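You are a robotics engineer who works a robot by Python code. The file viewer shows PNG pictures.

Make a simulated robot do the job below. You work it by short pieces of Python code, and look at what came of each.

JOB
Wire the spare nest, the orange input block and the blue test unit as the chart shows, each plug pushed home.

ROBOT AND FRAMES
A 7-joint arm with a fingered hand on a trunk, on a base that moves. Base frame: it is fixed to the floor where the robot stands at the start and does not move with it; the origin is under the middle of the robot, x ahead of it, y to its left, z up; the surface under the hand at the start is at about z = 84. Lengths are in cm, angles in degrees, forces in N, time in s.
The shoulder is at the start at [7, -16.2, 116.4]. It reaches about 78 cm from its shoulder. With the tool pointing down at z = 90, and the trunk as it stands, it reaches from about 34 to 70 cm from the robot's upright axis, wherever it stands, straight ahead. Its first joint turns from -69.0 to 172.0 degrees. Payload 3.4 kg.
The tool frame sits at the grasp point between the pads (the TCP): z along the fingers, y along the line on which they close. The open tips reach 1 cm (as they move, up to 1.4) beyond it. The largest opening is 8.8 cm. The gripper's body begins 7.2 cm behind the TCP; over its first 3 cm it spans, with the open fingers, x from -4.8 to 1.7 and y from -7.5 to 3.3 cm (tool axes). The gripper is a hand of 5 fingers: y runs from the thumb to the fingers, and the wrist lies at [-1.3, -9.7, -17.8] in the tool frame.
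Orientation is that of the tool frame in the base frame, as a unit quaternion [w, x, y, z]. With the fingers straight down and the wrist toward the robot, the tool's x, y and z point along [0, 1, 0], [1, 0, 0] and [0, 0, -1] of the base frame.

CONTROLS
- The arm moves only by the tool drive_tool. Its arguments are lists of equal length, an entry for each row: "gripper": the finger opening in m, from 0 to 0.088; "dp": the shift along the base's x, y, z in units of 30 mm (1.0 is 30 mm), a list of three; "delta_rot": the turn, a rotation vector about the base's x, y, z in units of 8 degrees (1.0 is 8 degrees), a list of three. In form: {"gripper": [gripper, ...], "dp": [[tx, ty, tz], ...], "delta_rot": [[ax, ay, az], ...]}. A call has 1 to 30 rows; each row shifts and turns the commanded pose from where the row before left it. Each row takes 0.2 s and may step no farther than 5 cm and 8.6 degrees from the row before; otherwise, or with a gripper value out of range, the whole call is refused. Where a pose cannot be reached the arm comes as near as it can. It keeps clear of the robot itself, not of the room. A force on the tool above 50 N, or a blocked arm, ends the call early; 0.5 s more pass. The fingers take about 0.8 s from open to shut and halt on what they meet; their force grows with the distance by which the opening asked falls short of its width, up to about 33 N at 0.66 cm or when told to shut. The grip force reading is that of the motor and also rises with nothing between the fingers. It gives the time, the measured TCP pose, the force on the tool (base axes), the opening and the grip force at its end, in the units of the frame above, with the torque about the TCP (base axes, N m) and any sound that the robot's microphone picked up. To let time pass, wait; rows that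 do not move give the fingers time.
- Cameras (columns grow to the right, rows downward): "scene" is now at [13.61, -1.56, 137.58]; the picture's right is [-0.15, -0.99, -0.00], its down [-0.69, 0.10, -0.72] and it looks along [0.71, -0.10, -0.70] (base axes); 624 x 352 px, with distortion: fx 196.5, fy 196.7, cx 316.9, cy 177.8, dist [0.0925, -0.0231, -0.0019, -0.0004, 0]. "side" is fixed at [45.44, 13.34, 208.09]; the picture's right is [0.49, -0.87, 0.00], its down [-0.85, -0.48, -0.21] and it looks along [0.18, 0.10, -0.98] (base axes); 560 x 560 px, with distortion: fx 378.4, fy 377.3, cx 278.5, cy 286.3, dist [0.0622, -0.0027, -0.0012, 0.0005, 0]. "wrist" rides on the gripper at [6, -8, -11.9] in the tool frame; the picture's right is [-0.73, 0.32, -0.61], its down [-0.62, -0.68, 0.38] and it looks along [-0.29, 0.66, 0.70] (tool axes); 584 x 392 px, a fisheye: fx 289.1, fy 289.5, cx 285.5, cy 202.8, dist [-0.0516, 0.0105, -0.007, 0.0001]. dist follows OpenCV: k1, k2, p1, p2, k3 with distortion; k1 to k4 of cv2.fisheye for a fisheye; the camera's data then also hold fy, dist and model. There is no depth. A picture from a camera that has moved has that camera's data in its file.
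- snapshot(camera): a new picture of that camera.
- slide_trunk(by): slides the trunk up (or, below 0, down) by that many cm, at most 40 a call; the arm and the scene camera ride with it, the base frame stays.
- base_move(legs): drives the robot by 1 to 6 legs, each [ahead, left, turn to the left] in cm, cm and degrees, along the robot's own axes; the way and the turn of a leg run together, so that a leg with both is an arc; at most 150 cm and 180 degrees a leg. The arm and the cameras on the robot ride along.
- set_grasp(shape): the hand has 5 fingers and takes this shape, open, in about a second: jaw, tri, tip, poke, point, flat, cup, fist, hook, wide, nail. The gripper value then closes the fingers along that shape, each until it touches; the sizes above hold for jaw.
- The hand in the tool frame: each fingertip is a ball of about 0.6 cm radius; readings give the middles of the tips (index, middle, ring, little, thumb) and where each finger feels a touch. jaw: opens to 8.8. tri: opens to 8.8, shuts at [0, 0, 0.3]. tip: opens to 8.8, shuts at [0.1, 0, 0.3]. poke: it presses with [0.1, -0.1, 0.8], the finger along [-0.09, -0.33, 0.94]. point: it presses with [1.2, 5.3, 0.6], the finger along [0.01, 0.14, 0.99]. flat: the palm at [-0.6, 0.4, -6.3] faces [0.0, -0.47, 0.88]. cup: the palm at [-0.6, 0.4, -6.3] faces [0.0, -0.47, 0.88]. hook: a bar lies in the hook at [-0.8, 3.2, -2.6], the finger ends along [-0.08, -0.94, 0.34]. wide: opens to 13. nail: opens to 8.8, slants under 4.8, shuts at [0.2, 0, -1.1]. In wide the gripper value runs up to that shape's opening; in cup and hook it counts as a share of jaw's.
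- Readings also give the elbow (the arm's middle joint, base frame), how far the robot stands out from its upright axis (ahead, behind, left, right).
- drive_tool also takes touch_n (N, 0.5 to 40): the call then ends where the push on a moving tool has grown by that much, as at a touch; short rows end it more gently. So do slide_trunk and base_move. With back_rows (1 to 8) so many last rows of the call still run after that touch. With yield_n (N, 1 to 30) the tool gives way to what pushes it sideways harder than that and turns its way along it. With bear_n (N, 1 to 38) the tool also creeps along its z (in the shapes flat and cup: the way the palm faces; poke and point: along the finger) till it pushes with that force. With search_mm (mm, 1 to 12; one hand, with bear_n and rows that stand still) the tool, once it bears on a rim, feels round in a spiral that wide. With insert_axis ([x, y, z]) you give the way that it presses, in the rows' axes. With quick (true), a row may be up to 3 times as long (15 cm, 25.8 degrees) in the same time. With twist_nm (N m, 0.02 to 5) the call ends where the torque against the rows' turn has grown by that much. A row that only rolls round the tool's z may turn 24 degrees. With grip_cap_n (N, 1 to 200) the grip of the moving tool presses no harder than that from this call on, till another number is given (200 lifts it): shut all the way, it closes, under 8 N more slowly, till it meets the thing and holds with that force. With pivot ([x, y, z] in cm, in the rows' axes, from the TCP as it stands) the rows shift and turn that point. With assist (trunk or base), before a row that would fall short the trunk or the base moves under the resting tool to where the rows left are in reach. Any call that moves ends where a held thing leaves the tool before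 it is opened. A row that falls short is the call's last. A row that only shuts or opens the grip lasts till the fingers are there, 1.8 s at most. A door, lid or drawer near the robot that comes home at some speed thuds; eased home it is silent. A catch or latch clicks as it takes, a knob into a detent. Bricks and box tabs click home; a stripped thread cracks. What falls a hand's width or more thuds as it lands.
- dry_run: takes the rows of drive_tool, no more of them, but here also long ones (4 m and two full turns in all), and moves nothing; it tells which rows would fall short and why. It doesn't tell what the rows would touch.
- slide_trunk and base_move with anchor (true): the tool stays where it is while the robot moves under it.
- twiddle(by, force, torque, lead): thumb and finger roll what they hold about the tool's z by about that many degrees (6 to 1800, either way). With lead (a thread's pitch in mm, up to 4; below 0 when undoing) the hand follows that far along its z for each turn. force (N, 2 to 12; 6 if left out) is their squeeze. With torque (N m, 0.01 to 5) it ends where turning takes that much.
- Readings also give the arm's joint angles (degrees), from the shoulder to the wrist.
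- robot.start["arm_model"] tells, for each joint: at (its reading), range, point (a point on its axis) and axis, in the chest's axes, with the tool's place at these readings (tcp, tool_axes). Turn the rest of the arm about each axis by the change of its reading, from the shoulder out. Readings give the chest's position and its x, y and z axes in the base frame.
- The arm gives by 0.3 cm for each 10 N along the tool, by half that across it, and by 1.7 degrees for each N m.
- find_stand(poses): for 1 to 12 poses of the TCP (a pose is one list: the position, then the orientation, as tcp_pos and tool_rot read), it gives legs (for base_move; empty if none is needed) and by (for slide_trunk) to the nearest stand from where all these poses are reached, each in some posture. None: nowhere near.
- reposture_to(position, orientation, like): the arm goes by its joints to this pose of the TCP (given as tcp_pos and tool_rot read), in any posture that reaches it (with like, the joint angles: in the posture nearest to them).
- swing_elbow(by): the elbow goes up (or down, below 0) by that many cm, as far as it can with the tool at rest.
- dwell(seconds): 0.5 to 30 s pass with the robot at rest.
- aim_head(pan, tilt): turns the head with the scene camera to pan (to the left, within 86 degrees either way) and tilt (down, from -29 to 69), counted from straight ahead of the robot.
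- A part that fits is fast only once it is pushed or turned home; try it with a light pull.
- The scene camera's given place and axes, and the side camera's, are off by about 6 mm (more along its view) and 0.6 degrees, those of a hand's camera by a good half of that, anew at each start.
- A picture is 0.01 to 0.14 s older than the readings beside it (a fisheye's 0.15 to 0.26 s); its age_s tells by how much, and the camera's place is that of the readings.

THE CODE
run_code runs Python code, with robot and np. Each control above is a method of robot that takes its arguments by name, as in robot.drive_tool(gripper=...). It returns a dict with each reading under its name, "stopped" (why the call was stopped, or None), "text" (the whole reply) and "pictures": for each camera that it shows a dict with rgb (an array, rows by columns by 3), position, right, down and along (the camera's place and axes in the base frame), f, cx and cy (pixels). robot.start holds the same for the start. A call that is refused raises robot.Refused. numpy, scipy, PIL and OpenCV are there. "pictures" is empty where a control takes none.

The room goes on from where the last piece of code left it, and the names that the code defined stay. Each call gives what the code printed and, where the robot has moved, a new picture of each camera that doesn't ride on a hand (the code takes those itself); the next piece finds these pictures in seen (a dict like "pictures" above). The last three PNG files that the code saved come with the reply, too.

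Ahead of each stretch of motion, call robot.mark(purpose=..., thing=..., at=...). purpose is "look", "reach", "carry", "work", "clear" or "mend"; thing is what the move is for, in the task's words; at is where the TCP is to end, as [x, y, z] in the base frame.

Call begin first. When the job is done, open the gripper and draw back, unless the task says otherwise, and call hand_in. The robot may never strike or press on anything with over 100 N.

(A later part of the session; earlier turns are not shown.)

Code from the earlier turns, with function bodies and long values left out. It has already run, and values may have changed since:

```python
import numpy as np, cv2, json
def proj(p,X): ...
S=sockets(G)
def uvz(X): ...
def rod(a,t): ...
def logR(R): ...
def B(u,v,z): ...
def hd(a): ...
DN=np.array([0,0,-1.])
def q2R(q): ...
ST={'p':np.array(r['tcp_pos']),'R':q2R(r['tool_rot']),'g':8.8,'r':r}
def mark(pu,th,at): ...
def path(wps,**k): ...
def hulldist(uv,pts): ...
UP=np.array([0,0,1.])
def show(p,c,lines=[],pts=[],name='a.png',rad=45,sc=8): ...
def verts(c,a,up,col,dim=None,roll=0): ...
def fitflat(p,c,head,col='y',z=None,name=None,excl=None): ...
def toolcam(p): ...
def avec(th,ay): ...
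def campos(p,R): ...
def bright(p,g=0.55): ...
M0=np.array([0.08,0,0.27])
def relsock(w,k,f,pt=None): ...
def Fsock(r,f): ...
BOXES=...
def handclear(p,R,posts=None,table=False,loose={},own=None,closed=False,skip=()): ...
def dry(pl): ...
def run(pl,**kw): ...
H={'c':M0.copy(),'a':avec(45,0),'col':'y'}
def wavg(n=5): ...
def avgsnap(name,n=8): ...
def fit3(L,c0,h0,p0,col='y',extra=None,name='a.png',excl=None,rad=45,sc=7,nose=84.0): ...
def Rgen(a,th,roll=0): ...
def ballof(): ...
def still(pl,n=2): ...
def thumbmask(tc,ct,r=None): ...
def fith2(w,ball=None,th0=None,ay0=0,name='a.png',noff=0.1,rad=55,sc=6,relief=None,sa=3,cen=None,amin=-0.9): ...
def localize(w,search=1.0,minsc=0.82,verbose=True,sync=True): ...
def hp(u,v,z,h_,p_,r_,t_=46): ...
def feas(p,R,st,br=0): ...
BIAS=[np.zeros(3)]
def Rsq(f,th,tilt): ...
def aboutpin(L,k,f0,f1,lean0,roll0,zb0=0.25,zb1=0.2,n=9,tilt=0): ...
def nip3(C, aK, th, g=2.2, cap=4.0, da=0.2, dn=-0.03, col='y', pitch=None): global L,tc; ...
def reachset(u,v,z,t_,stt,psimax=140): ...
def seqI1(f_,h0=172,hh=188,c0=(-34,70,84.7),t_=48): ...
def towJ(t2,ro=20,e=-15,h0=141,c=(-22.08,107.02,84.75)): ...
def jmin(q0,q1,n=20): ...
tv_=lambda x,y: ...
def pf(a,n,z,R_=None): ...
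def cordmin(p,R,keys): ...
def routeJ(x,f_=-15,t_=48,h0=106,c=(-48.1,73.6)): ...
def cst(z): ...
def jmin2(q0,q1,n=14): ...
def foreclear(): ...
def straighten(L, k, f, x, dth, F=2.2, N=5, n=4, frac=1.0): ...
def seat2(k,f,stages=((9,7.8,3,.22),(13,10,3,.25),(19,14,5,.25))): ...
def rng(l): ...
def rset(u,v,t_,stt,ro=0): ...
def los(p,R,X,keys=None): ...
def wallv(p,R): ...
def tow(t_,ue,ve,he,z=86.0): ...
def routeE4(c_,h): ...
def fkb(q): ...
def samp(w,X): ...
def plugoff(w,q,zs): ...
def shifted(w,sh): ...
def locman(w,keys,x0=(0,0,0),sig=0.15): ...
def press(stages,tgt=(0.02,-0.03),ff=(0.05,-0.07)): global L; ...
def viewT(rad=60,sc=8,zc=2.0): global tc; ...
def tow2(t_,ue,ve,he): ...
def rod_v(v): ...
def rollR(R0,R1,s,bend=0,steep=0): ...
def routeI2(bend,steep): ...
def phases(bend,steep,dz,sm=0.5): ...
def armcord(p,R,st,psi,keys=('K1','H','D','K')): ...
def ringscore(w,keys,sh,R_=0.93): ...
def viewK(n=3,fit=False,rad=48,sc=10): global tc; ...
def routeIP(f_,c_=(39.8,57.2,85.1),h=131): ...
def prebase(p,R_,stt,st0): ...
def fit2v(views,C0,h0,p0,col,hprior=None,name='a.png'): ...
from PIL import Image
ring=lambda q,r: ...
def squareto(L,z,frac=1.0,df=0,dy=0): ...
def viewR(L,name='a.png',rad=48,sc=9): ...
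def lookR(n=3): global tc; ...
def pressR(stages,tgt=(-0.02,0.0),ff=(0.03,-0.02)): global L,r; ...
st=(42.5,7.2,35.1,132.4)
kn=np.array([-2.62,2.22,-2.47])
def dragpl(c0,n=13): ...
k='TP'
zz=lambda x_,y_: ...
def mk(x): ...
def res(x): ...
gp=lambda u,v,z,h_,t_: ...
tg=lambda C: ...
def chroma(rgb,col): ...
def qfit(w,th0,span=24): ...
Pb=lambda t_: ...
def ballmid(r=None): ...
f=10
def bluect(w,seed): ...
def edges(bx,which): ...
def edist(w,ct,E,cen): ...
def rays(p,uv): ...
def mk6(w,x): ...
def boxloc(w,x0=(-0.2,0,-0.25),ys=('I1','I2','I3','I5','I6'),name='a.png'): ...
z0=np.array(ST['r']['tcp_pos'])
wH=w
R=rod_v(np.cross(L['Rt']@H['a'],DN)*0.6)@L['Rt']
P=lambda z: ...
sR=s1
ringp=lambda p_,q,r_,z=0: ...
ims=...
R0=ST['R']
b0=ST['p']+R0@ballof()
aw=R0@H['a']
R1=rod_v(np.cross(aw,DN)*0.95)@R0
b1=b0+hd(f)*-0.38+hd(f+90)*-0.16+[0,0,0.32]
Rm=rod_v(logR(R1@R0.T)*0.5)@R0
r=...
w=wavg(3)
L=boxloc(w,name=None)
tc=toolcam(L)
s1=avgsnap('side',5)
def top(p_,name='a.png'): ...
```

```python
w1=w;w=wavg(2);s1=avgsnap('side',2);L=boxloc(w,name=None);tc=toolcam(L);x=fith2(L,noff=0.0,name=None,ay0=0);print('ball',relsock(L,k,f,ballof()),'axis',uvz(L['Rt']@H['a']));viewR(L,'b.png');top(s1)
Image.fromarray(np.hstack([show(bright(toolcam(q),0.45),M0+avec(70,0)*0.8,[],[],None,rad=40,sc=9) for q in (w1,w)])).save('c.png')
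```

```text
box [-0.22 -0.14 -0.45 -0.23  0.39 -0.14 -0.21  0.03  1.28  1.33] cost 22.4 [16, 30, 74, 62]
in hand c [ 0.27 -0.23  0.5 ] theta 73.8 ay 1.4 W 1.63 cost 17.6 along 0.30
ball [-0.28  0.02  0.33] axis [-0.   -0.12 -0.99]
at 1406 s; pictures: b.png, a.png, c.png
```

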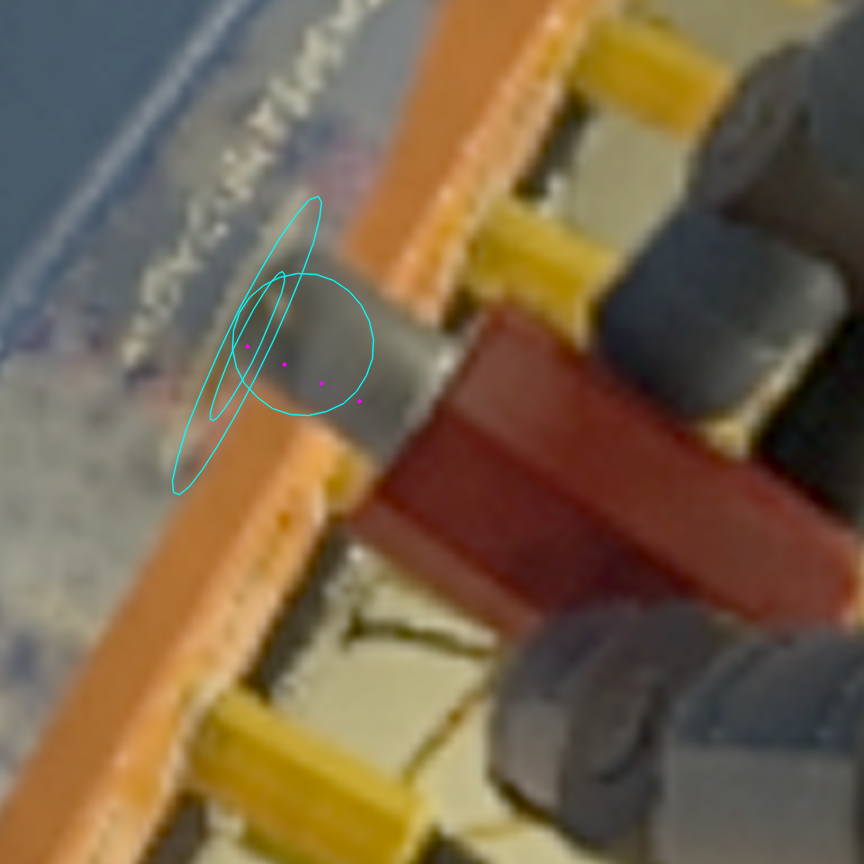

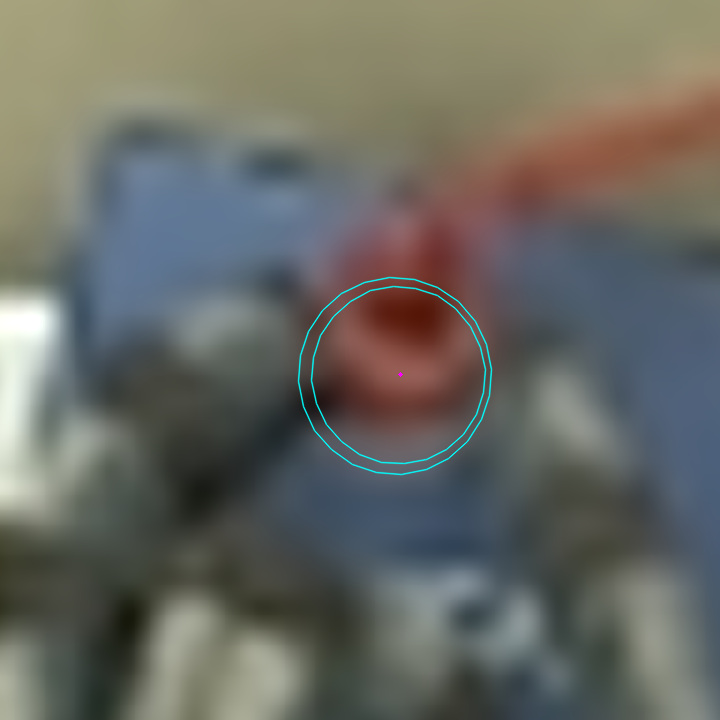

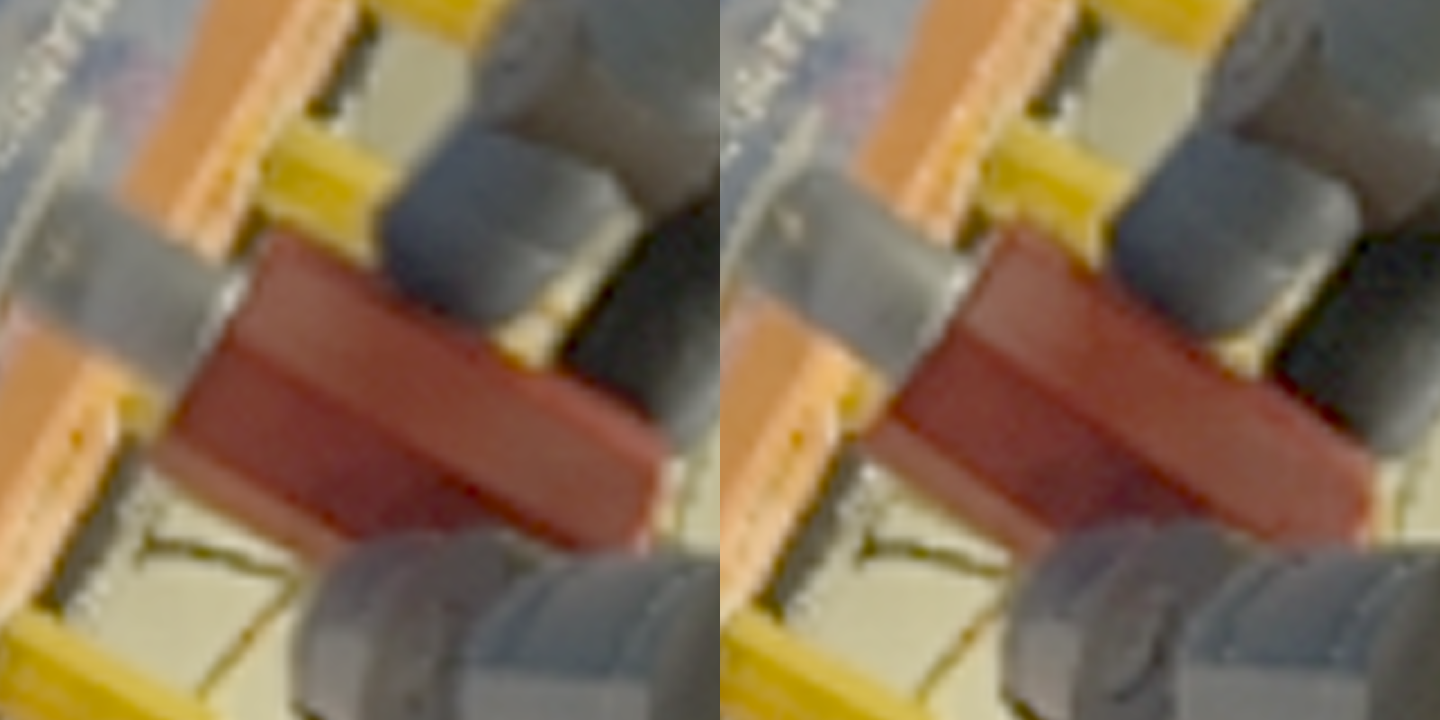

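```python
H['a']=avec(76,0);H['c']=np.array([0.27,-0.2,0.48]);th=76
R0=ST['R'];pe_=H['c']+H['a']*2.65;e0=ST['p']+R0@pe_
R1=rod(hd(f),np.radians(-3))@rod(hd(f+90),np.radians(-7))@R0;print('axis',uvz(R0@H['a']),uvz(R1@H['a']),'y axis',uvz(R0[:,1]),uvz(R1[:,1]))
dlt=lambda a:(a@hd(f),a@hd(f+90));print(dlt(R0@H['a']),dlt(R1@H['a']))
```

```text
axis [ 0.03 -0.15 -0.99] [ 0.06 -0.02 -1.  ] y axis [-0.99 -0.17 -0.01] [-0.98 -0.17 -0.06]
(np.float64(-0.14883163279916126), np.float64(-0.005833043850217302)) (np.float64(-0.027212331184883597), np.float64(-0.058140734158601035))
at 1406 s; pictures: none, as the robot has not moved
```

```python
e1=e0+hd(f)*-0.1+hd(f+90)*-0.27;Rm=rod_v(logR(R1@R0.T)*0.55)@R0
r=run([(e0*0.4+e1*0.6+[0,0,0.12]-Rm@pe_,Rm,0),(e1+[0,0,0.1]-R1@pe_,R1,0),(e1+[0,0,0.05]-R1@pe_,R1,0)],grip_cap_n=7)
r=run([(e1-[0,0,dz]-R1@pe_,R1,0) for dz in (0.15,0.35,0.5,0.5,0.5)],bear_n=2.5,insert_axis=[0,0,-1],grip_cap_n=7);print(r['fingertips'],Fsock(r,f))
w=wavg(2);s1=avgsnap('side',3);top(s1);tc=toolcam(w)
show(bright(tc,0.5),M0+avec(70,0)*1.0,[],[],'b.png',rad=48,sc=9)
```

```text
t 1406.9 uvz [ 2.34 47.39 90.83] err [ 0.22  0.08 -0.15] [-0.55  4.9   0.01] F [0.6, -0.2, 0.0] open 0.0 3.3 q [ 38.  -1. -81.  61. -43. -50.  20.] stop stopped in row 3: the held thing left the tool; the commanded pose is now the measured one
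   | joints allow a turn about the tool's z of: [30.0, -80.0]
   | stopped in row 3: the held thing left the tool; the commanded pose is now the measured one
t 1408.7 uvz [ 2.23 47.32 90.05] err [ 0.12  0.16 -0.38] [ 0.12  0.24 -0.06] F [0.0, 0.3, 0.9] open 0.0 7.5 q [ 37.  -3. -83.  55. -49. -51.  23.] stop None
   | mean force: [-0.25, -0.29, -0.05]
   | joints allow a turn about the tool's z of: [20.0, -70.0]
[[0.67, 0.01, 0.36], [-0.7, 0.14, 0.29], [-2.09, -0.43, -5.02], [-3.02, -0.58, -5.64], [-0.12, -0.5, 0.32]] [-0.35 -0.14 -0.05]
at 1411 s; pictures: scene, side, a.png, b.png
```

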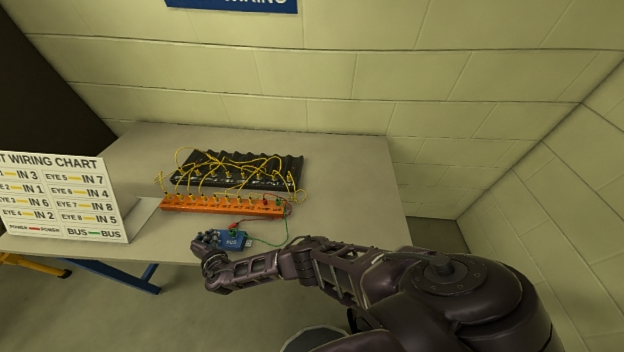

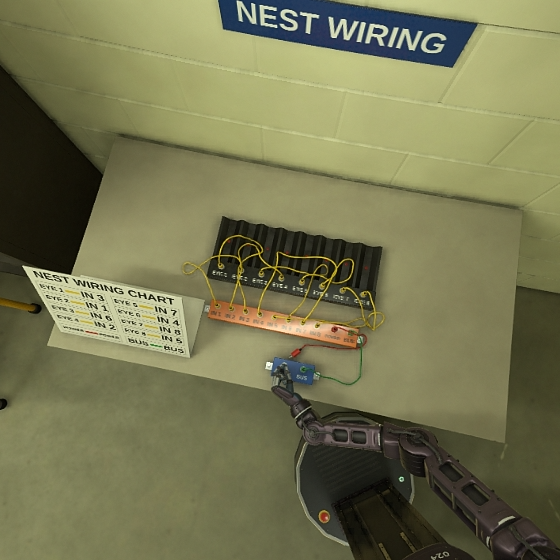

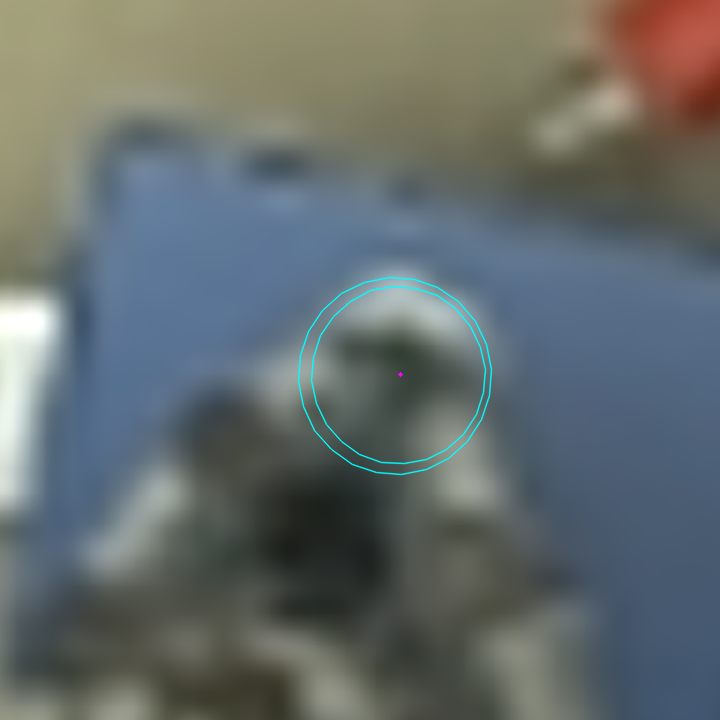

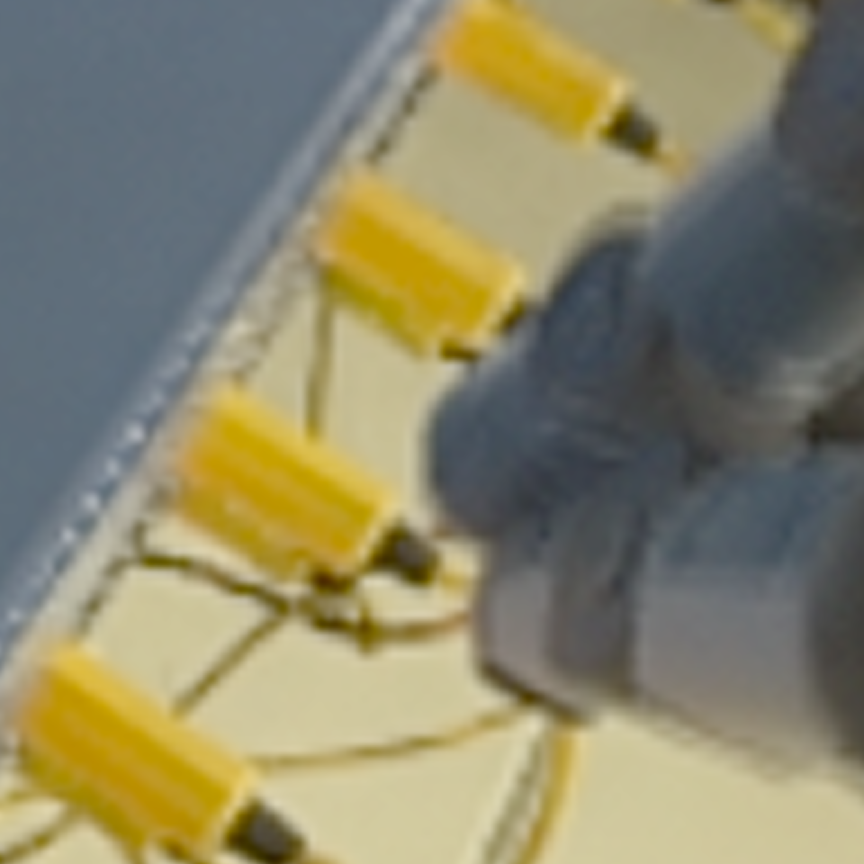

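```python
s1=avgsnap('side',6);s2=avgsnap('scene',6)
C,hR,e=fitflat(s1,B(5.3,52.5,84.82),135,'r');print(uvz(C),hR,e)
hl=lambda p_:hulldist(proj(p_,verts(C,hd(hR),UP,'r')),np.zeros((1,2)))[1]
a=show(bright(s1,0.7),B(12,55,86),[hl(s1)],[],None,rad=48,sc=8);b_=show(bright(s2,0.7),B(12,55,86),[hl(s2)],[],None,rad=48,sc=8)
Image.fromarray(np.hstack([a,b_])).save('a.png')
BOXES[1]=((-1.4,43.93,80),(11.55,49.92,87.38)) if isinstance(BOXES,list) else None
TC=np.array([0.33,-0.05,0.3])
for th_ in (76,80,84):
  for hh in (hR,hR-8):
    R=Rgen(hd(hh),th_);pp=C-R@TC;print(th_,round(hh),handclear(pp,R),round(float(cordmin(pp,R,['G'])),1),uvz(pp+R@kn).round(1),campos(pp,R).round(1),len(feas(pp,R,st)))
```

```text
[ 5.01 52.67 84.82] 136.4989456658443 0.2376916216230588
76 136 (0.4, 'tip/1') 2.0 [ 5.8 56.8 86.8] [ 9.5 44.7 98.9] 34
76 128 (0.1, 'tip/1') 1.5 [ 6.4 56.7 86.8] [ 8.3 44.2 98.9] 33
80 136 (0.3, 'tip/1') 1.7 [ 5.7 56.7 87. ] [ 8.8 44.  98.7] 33
80 128 (0.0, 'tip/1') 1.2 [ 6.2 56.6 87. ] [ 7.6 43.6 98.7] 33
84 136 (0.2, 'tip/1') 1.3 [ 5.6 56.6 87.3] [ 8.1 43.3 98.4] 33
84 128 (-0.1, 'tip/1') 1.0 [ 6.1 56.5 87.3] [ 6.8 43.  98.4] 32
at 1418 s; pictures: a.png
```

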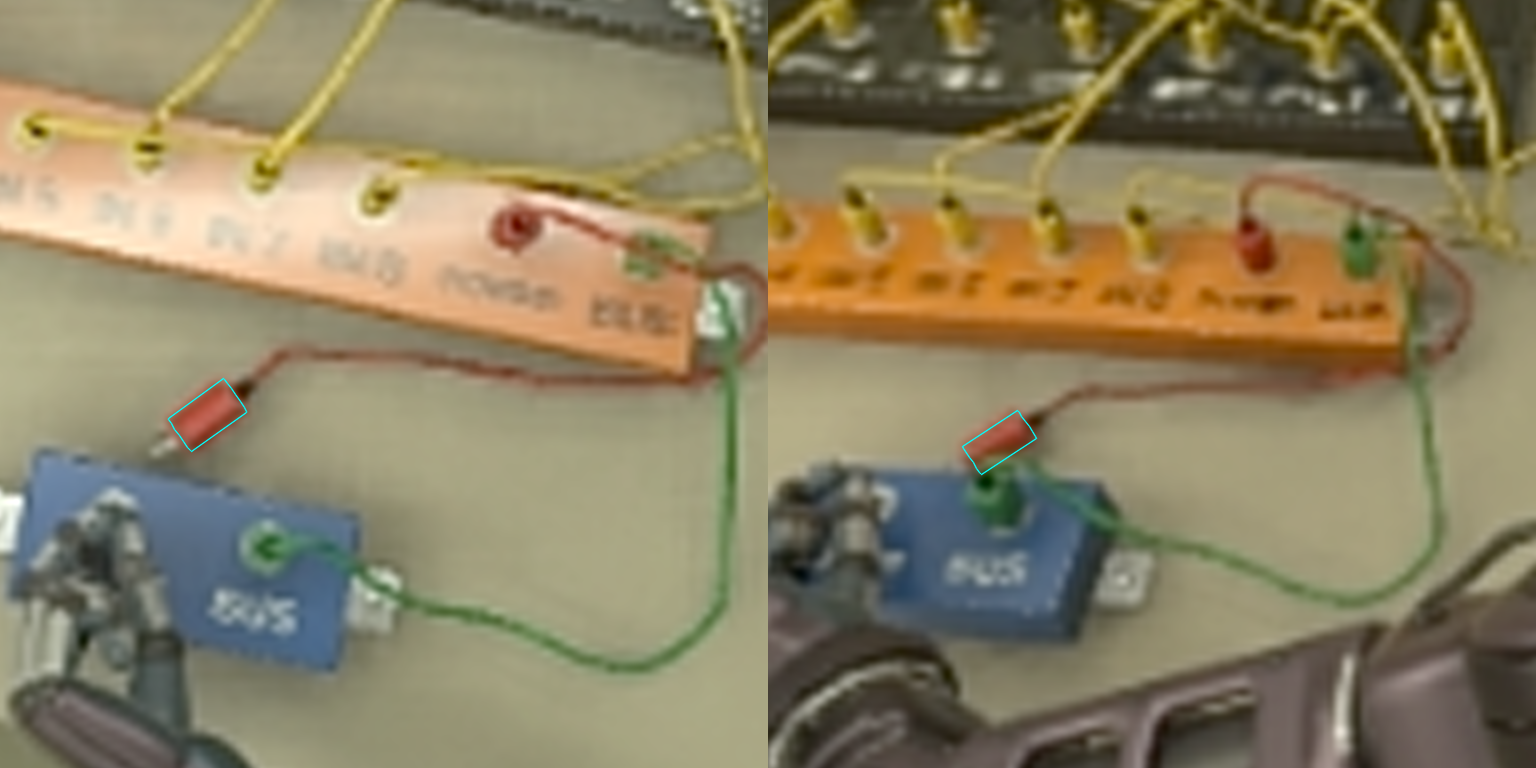

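```python
th=79;hR=136.5;C[2]=84.82;Rp=Rgen(hd(hR),th);pp=C-Rp@TC;BIAS[0]=np.zeros(3)
ST['p'],ST['R']=np.array(ST['r']['tcp_pos']),q2R(ST['r']['tool_rot']);R0=ST['R'];p0=ST['p']
Rs=lambda s_:rod_v(logR(Rp@R0.T)*s_)@R0
pl=still(path([(B(2.2,50.0,91.8),Rs(0.22),2.5),(B(3.8,53.0,91.0),Rs(0.7),2.5),(pp+[0,0,3.4],Rp,2.5),(pp+[0,0,1.7],Rp,2.5)],blend=1.2,w=8.4,v=3),1)
print([handclear(p_,R_,table=True)[0] for p_,R_,_ in pl],[round(float(cordmin(p_,R_,['G'])),1) for p_,R_,_ in pl])
if dry(pl):
    mark('mend','pick the dropped red plug up again',pp);r=run(pl,grip_cap_n=6);print(r['fingertips'])
    w=wavg(3);L=localize(w,minsc=0.75);tc=toolcam(L)
    Image.fromarray(w['rgb']).resize((1168,784),Image.LANCZOS).save('b.png')
    C2,a2,x3=fit3(L,C,hR,0,col='r',extra=lambda c,a:[a[2]/0.02,(c[2]-84.82)/0.05],name='a.png',excl=lambda ct:thumbmask(tc,ct))
```

```text
[1.7, 1.6, 1.9, 2.0, 1.9, 1.9, 2.0, 2.2, 2.4, 2.1, 1.8, 1.3, 0.9, 0.7, 0.7] [3.0, 2.6, 2.4, 2.3, 2.1, 2.1, 2.1, 2.3, 2.6, 2.4, 2.1, 2.0, 1.9, 2.0, 2.0]
t 1423.7 uvz [ 5.33 53.16 86.84] err [ 0.2  -0.04  0.09] [-0.21  0.    0.14] F [-0.9, -0.2, 0.1] open 2.38 0.2 q [ 42.   2. -50.  50.  24. -43.  31.] stop None
   | joints allow a turn about the tool's z of: [50.0, -20.0]
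[[0.69, 1.77, 0.33], [-0.74, 1.86, 0.26], [-2.09, -0.48, -4.7], [-2.98, -0.59, -5.28], [-0.03, -1.91, 0.29]]
rings ['TP'] letters 0 shift uvz [-0.16 -0.09  0.05] rot [ 0.    0.01 -0.01] rms px 0.03
centre [ 5.09 52.67 84.83] head 136.8 pitch -0.2 W 1.67 cost 4.9
at 1424 s; pictures: scene, side, b.png, a.png
```

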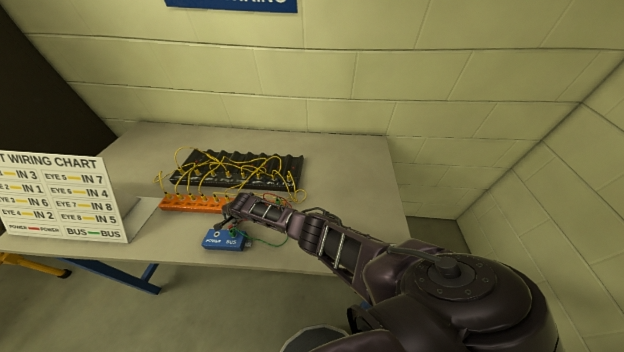

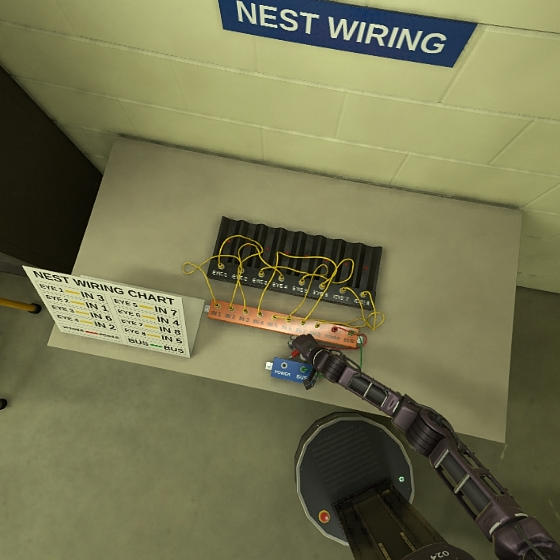

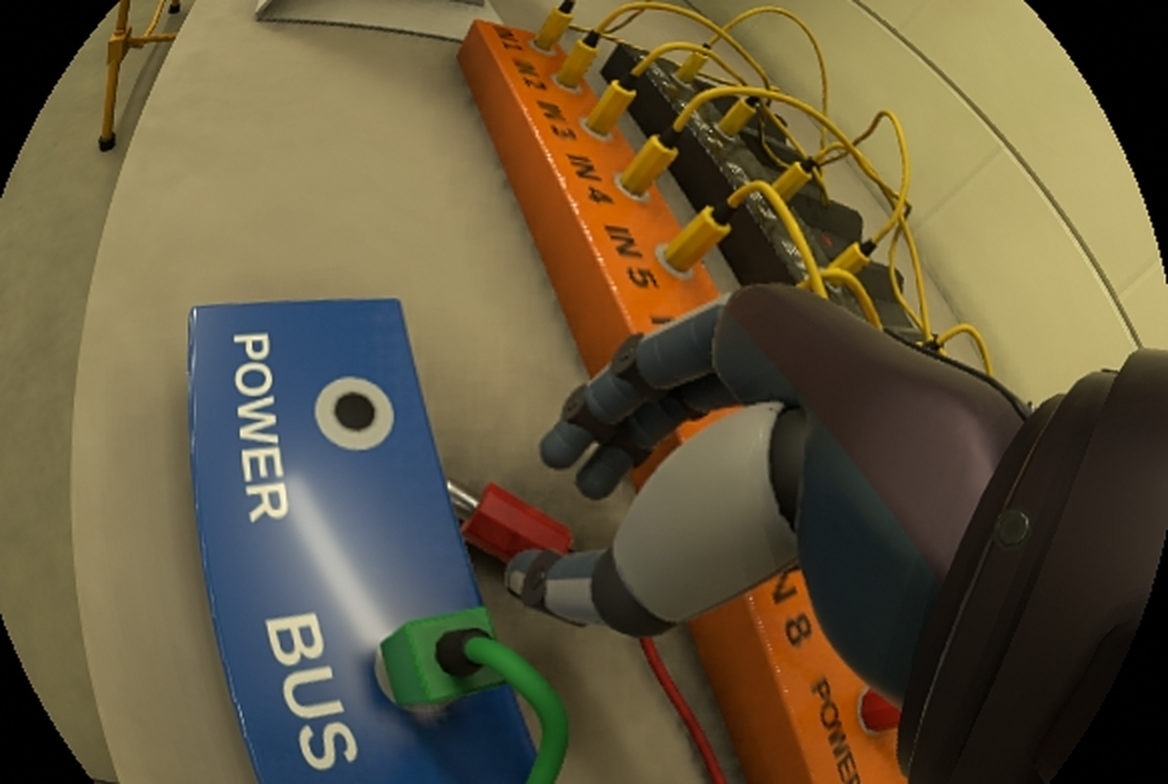

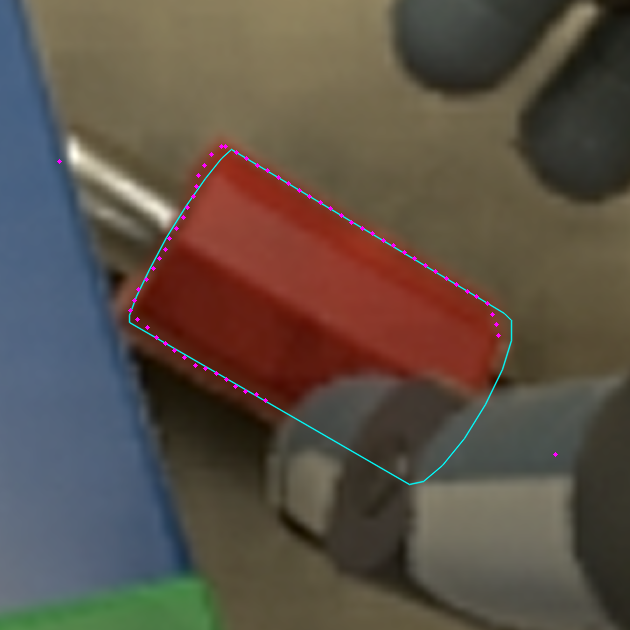

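```python
C=C2+hd(hR+90)*0.04;C[2]=84.82;TC=np.array([0.33,-0.05,0.3]);Rp=Rgen(hd(136.8),th);pp=C-Rp@TC
r=run([(pp+[0,0,0.8],Rp,2.5),(pp+[0,0,0.2],Rp,2.5),(pp+[0,0,0.05],Rp,2.5),(pp-[0,0,0.1],Rp,2.5),(pp-[0,0,0.22],Rp,2.5),(pp-[0,0,0.3],Rp,2.5)],touch_n=2)
w=wavg(2);L=localize(w,minsc=0.75);tc=toolcam(L);print(r['fingertips'])
C2,a2,x3=fit3(L,C,hR,0,col='r',extra=lambda c,a:[a[2]/0.02,(c[2]-84.82)/0.05],name='a.png',excl=lambda ct:thumbmask(tc,ct))
d=C2+hd(hR+90)*0.04-(L['t']+L['Rt']@TC);print('to go',uvz(d))
```

```text
t 1425.5 uvz [ 5.45 52.81 85.11] err [-0.1  -0.14  0.36] [-0.23 -0.11 -0.17] F [-0.7, -0.6, 0.4] open 2.45 0.0 q [ 42.   1. -50.  46.  24. -40.  30.] stop stopped in row 5: the force on the tool changed by as much as was asked; the commanded pose now lies on the row's line, as far along as the tool got
   | touch: [-, [-1.13, 1.7, 0.97], -, -, -]
   | joints allow a turn about the tool's z of: [50.0, -20.0]
   | stopped in row 5: the force on the tool changed by as much as was asked; the commanded pose now lies on the row's line, as far along as the tool got
rings ['TP'] letters 0 shift uvz [-0.15 -0.05  0.06] rot [-0.    0.   -0.01] rms px 0.02
[[0.69, 1.77, 0.33], [-0.78, 1.85, 0.3], [-2.09, -0.48, -4.7], [-2.98, -0.59, -5.28], [-0.03, -1.91, 0.29]]
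centre [ 5.12 52.67 84.84] head 137.2 pitch -0.6 W 1.68 cost 12.1
to go [ 0.08  0.11 -0.11]
at 1426 s; pictures: scene, side, a.png
```

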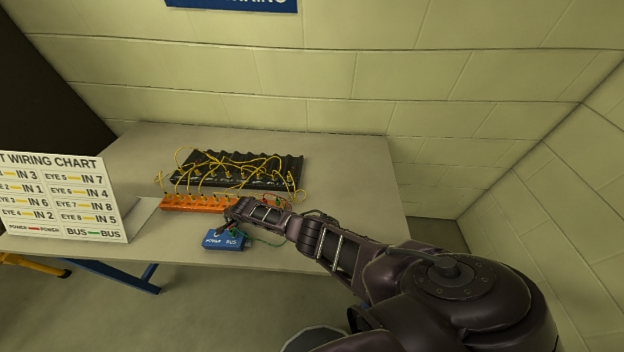

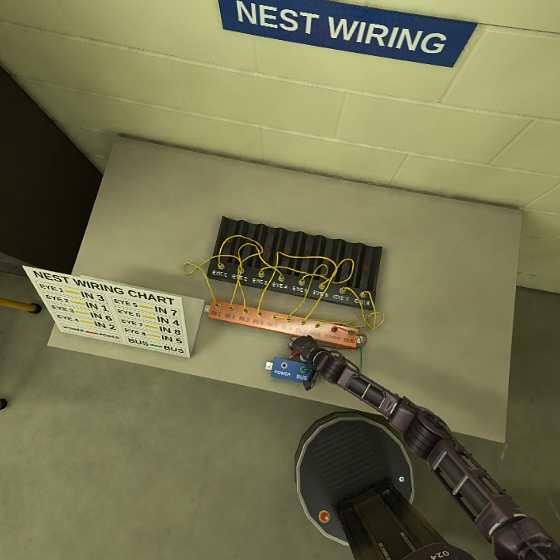

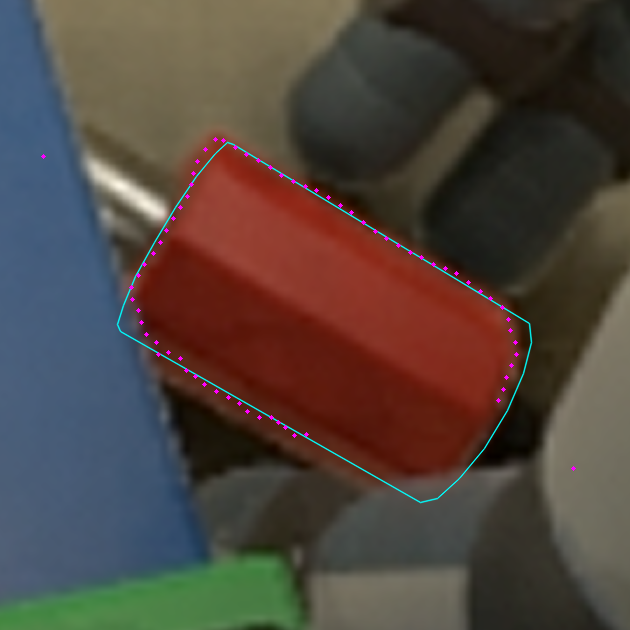

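```python
R=ST['R'];p1=ST['p']+B(0.02,0.04,0)
r=run([(p1,R,0)]*4,grip_cap_n=6,bear_n=1.2,insert_axis=[0,0,-1]);print(r['fingertips'])
w=wavg(3);tc=toolcam(w)
H.update(c=np.array([0.33,-0.1,0.33]),a=avec(79,0),col='r');x=fith2(w,noff=0.0,name='a.png',cen=M0+avec(70,0)*0.8)
show(bright(tc,0.7),M0+avec(70,0)*0.6,[],[proj(tc,np.array(r['fingertips']))],'b.png',rad=60,sc=8)
```

```text
t 1427.1 uvz [ 5.46 52.85 85.06] err [ 0.01 -0.15 -0.12] [-0.08  0.06  0.03] F [0.2, 0.1, 0.9] open 1.48 6.1 q [ 42.   1. -50.  46.  24. -40.  30.] stop None
   | mean force: [0.12, -0.1, 0.69]
   | touch: [[0.79, 0.9, 0.31], [-0.78, 0.96, 0.43], -, -, [-0.06, -0.76, 0.3]]
   | joints allow a turn about the tool's z of: [50.0, -20.0]
[[0.76, 1.45, 0.32], [-0.67, 1.39, 0.31], [-2.16, -0.54, -5.2], [-3.02, -0.58, -5.63], [0.05, -1.31, 0.33]]
in hand c [0.19 0.08 0.33] theta 72.7 ay 2.0 W 1.70 cost 5.9 along 0.14
at 1427 s; pictures: scene, side, a.png, b.png
```

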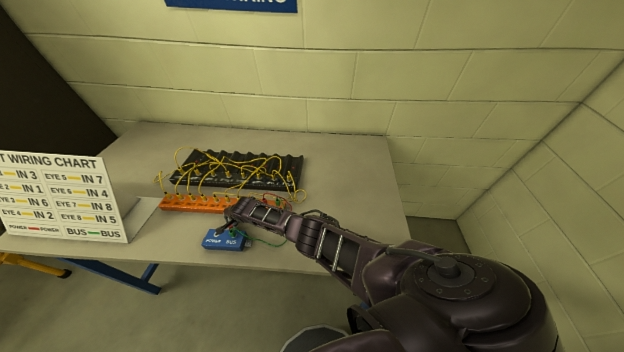

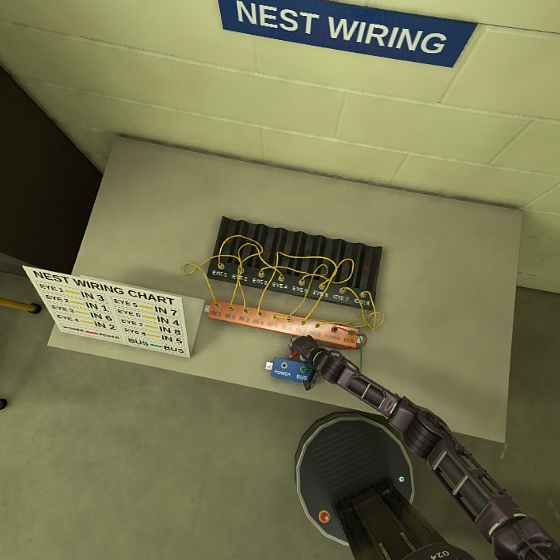

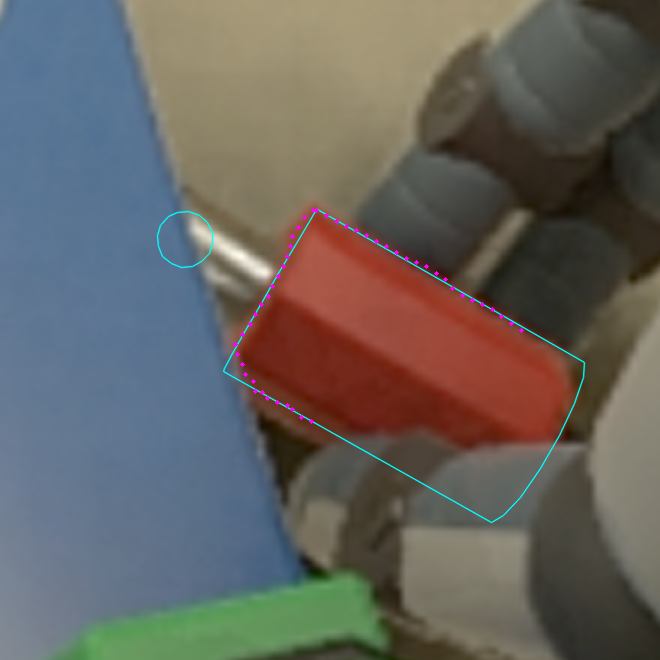

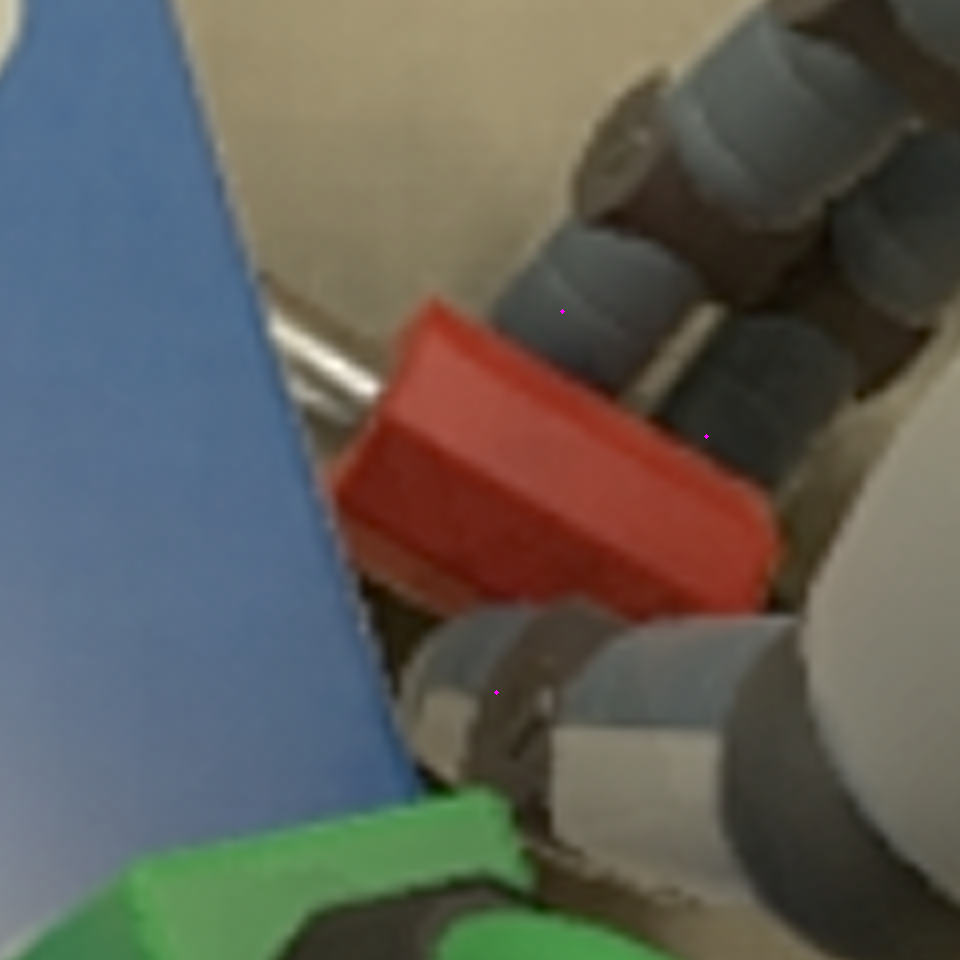

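```python
H['a']=avec(79,-1.5);H['c']=np.array([0.2,0.0,0.33]);th=79;f=12
ST['p'],ST['R']=w['t'].copy(),w['Rt'].copy();c_=uvz(ST['p']+ST['R']@M0)
W2=[(c_[0]+0.05,c_[1]+0.25,c_[2]+0.9,136.5,0,0),(5.0,54,88.6,134,3,4),(3.6,55.2,92.2,124,22,36),(1.9,53.8,93.6,110,50,70)]
ws=[hp(*w_,79) for w_ in W2]
Rh=Rsq(f,79,1.5);ph=S[k]+[0,0,1.35]-Rh@ballof()+B(0.15,0.1,0);Rm=rod_v(logR(Rh@ws[-1][1].T)*0.6)@ws[-1][1];pm=B(1.8,49.8,90.2)-Rm@ballof()
pl=still(path([q+(0,) for q in ws]+[(pm,Rm,0),(ph+[0,0,0.3],Rh,0),(ph,Rh,0)],blend=1.0,w=7.2,v=1.7,acc=0.6),1)
print(len(pl),[handclear(p_,R_,closed=True,table=True)[0] for p_,R_,_ in pl],min(cordmin(p_,R_,['G']) for p_,R_,_ in pl))
pe2=S[k]+[0,0,-0.95]-Rh@ballof();print(handclear(pe2,Rh,closed=True,table=True),campos(pe2,Rh))
if dry(pl+[(pe2,Rh,0)]):
    mark('carry','other red plug to POWER on the blue unit',ph)
    r=run(pl,grip_cap_n=6.3);print(r['fingertips'])
    w=wavg(2);s1=avgsnap('side',2);top(s1)
    L=boxloc(w,name=None);tc=toolcam(L);x=fith2(L,noff=0.0,name='c.png',cen=M0+avec(70,0)*0.8,ay0=-2,sa=2);viewR(L,'b.png')
    print('ball',relsock(L,k,f,ballof()),'top',relsock(L,k,f,H['c']-H['a']*1.35),'axis',uvz(L['Rt']@H['a']))
```

```text
22 [0.7, 1.6, 2.3, 2.6, 2.6, 2.7, 2.8, 3.0, 3.0, 2.8, 2.7, 2.6, 2.5, 2.3, 2.0, 1.6, 1.5, 1.7, 2.0, 2.3, 2.3, 2.3] 1.4239623524910003
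(0.8, 'itip/1') [13.44 36.14 84.92]
t 1431.7 uvz [ 2.19 47.62 91.5 ] err [-0.26  0.02  0.26] [-0.16  0.06  0.03] F [-0.1, -0.5, 0.1] open 1.38 6.6 q [ 39.  -1. -89.  57. -54. -53.  32.] stop None
   | touch: [[0.71, 0.91, 0.32], [-0.59, 0.91, 0.19], -, -, [0.05, -0.86, 0.36]]
   | joints allow a turn about the tool's z of: [20.0, -80.0]
[[0.61, 1.25, 0.24], [-0.67, 1.39, 0.31], [-2.15, -0.45, -5.51], [-3.07, -0.39, -5.96], [0.05, -1.31, 0.33]]
box [-0.24  0.03 -0.31 -0.16  0.79  0.44 -0.11  0.02  1.31  1.6 ] cost 43.7 [20, 47, 92, 103]
in hand c [0.19 0.06 0.27] theta 74.8 ay -0.5 W 1.69 cost 9.7 along 0.16
ball [0.02 0.31 1.28] top [-0.18  0.24  4.88] axis [-0.03  0.05 -1.  ]
at 1434 s; pictures: scene, side, a.png, c.png, b.png
```

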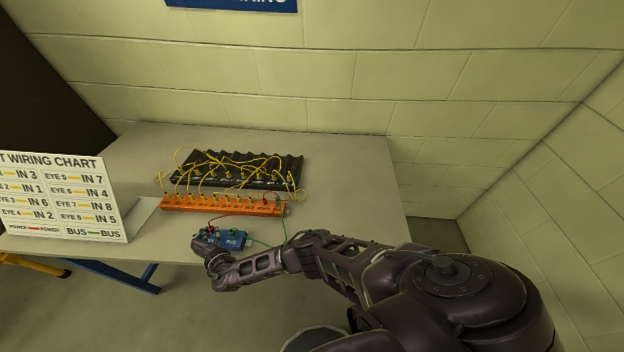

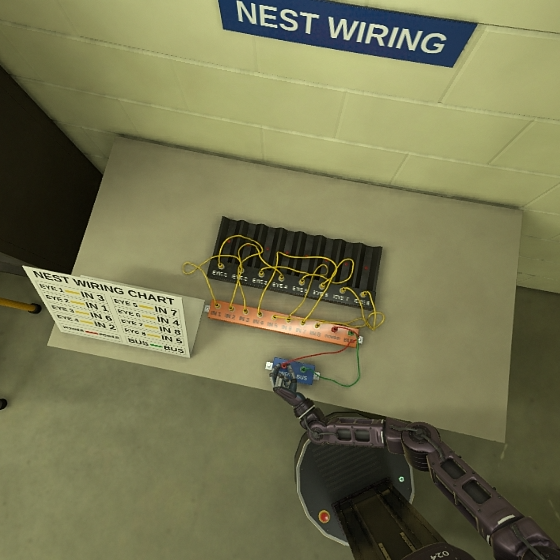

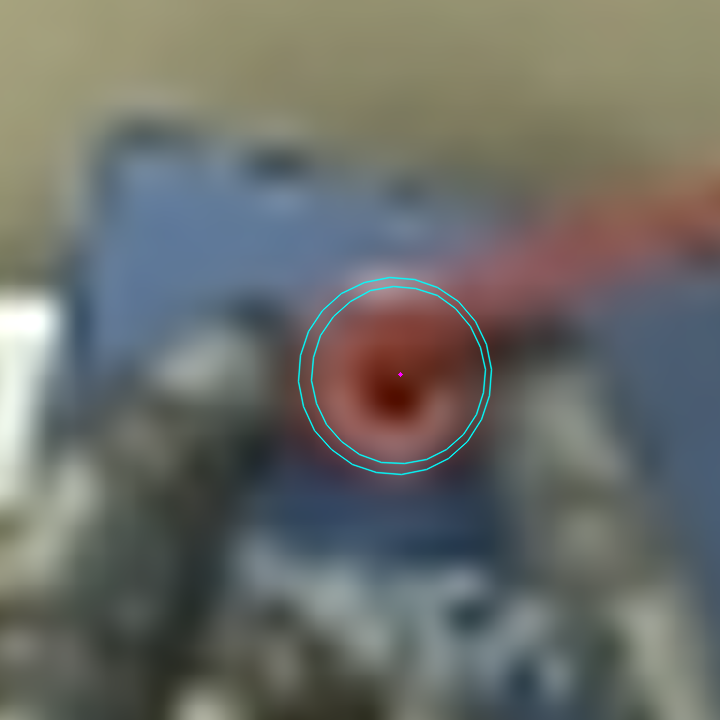

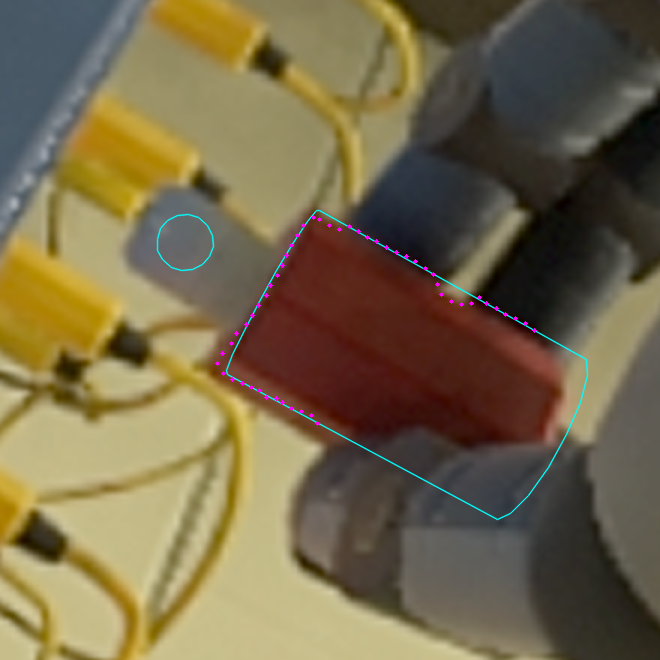

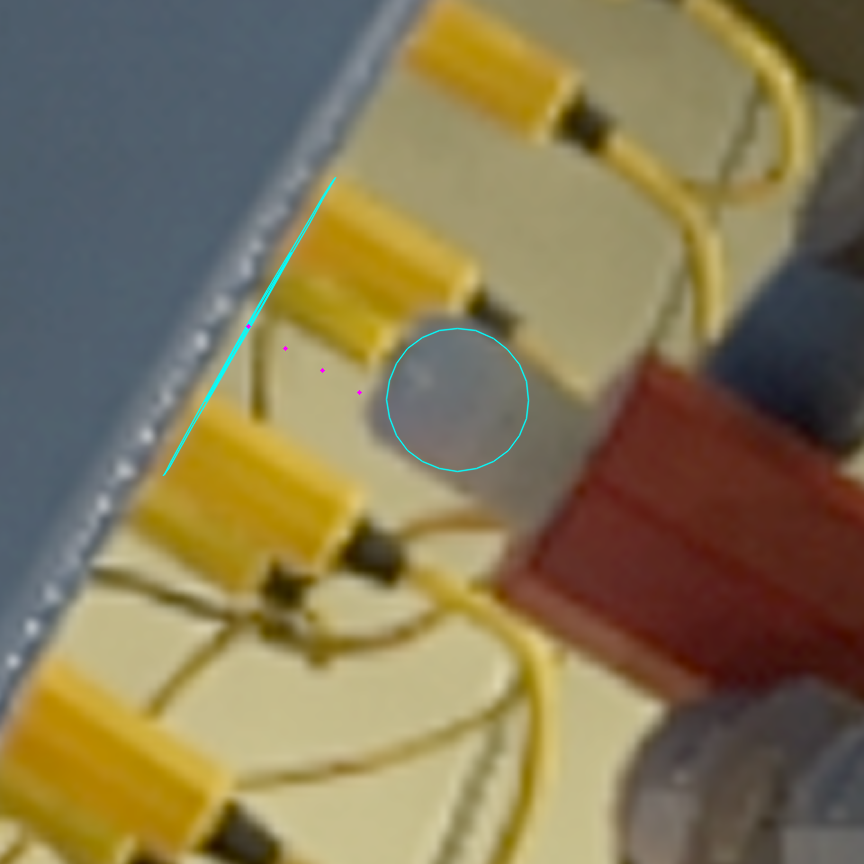

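```python
R=ST['R'];p1=ST['p']+hd(f)*0.18+hd(f+90)*-0.15-[0,0,0.68]
mark('work','push the red plug into POWER on the blue unit',S['TP']+[0,0,1.6])
r=run([(ST['p']*0.3+p1*0.7+[0,0,0.15],R,0),(p1,R,0),(p1,R,0)],grip_cap_n=6.3);print(r['fingertips'])
s1=avgsnap('side',2);top(s1);w=wavg(1);tc=toolcam(w)
show(bright(tc,0.5),M0+avec(70,0)*1.0,[],[],'b.png',rad=48,sc=9)
```

```text
t 1435.1 uvz [ 2.24 47.77 90.64] err [-0.33  0.07  0.08] [-0.2   0.22  0.03] F [0.4, -0.4, -1.5] open 1.52 5.8 q [ 39.  -2. -90.  54. -56. -52.  34.] stop None
   | touch: [[0.68, 1.1, 0.25], [-0.81, 0.94, 0.29], -, -, [0.04, -0.84, 0.32]]
   | joints allow a turn about the tool's z of: [20.0, -80.0]
[[0.61, 1.25, 0.24], [-0.8, 1.36, 0.28], [-2.15, -0.45, -5.51], [-3.07, -0.39, -5.96], [0.0, -1.36, 0.14]]
at 1437 s; pictures: scene, side, a.png, b.png
```

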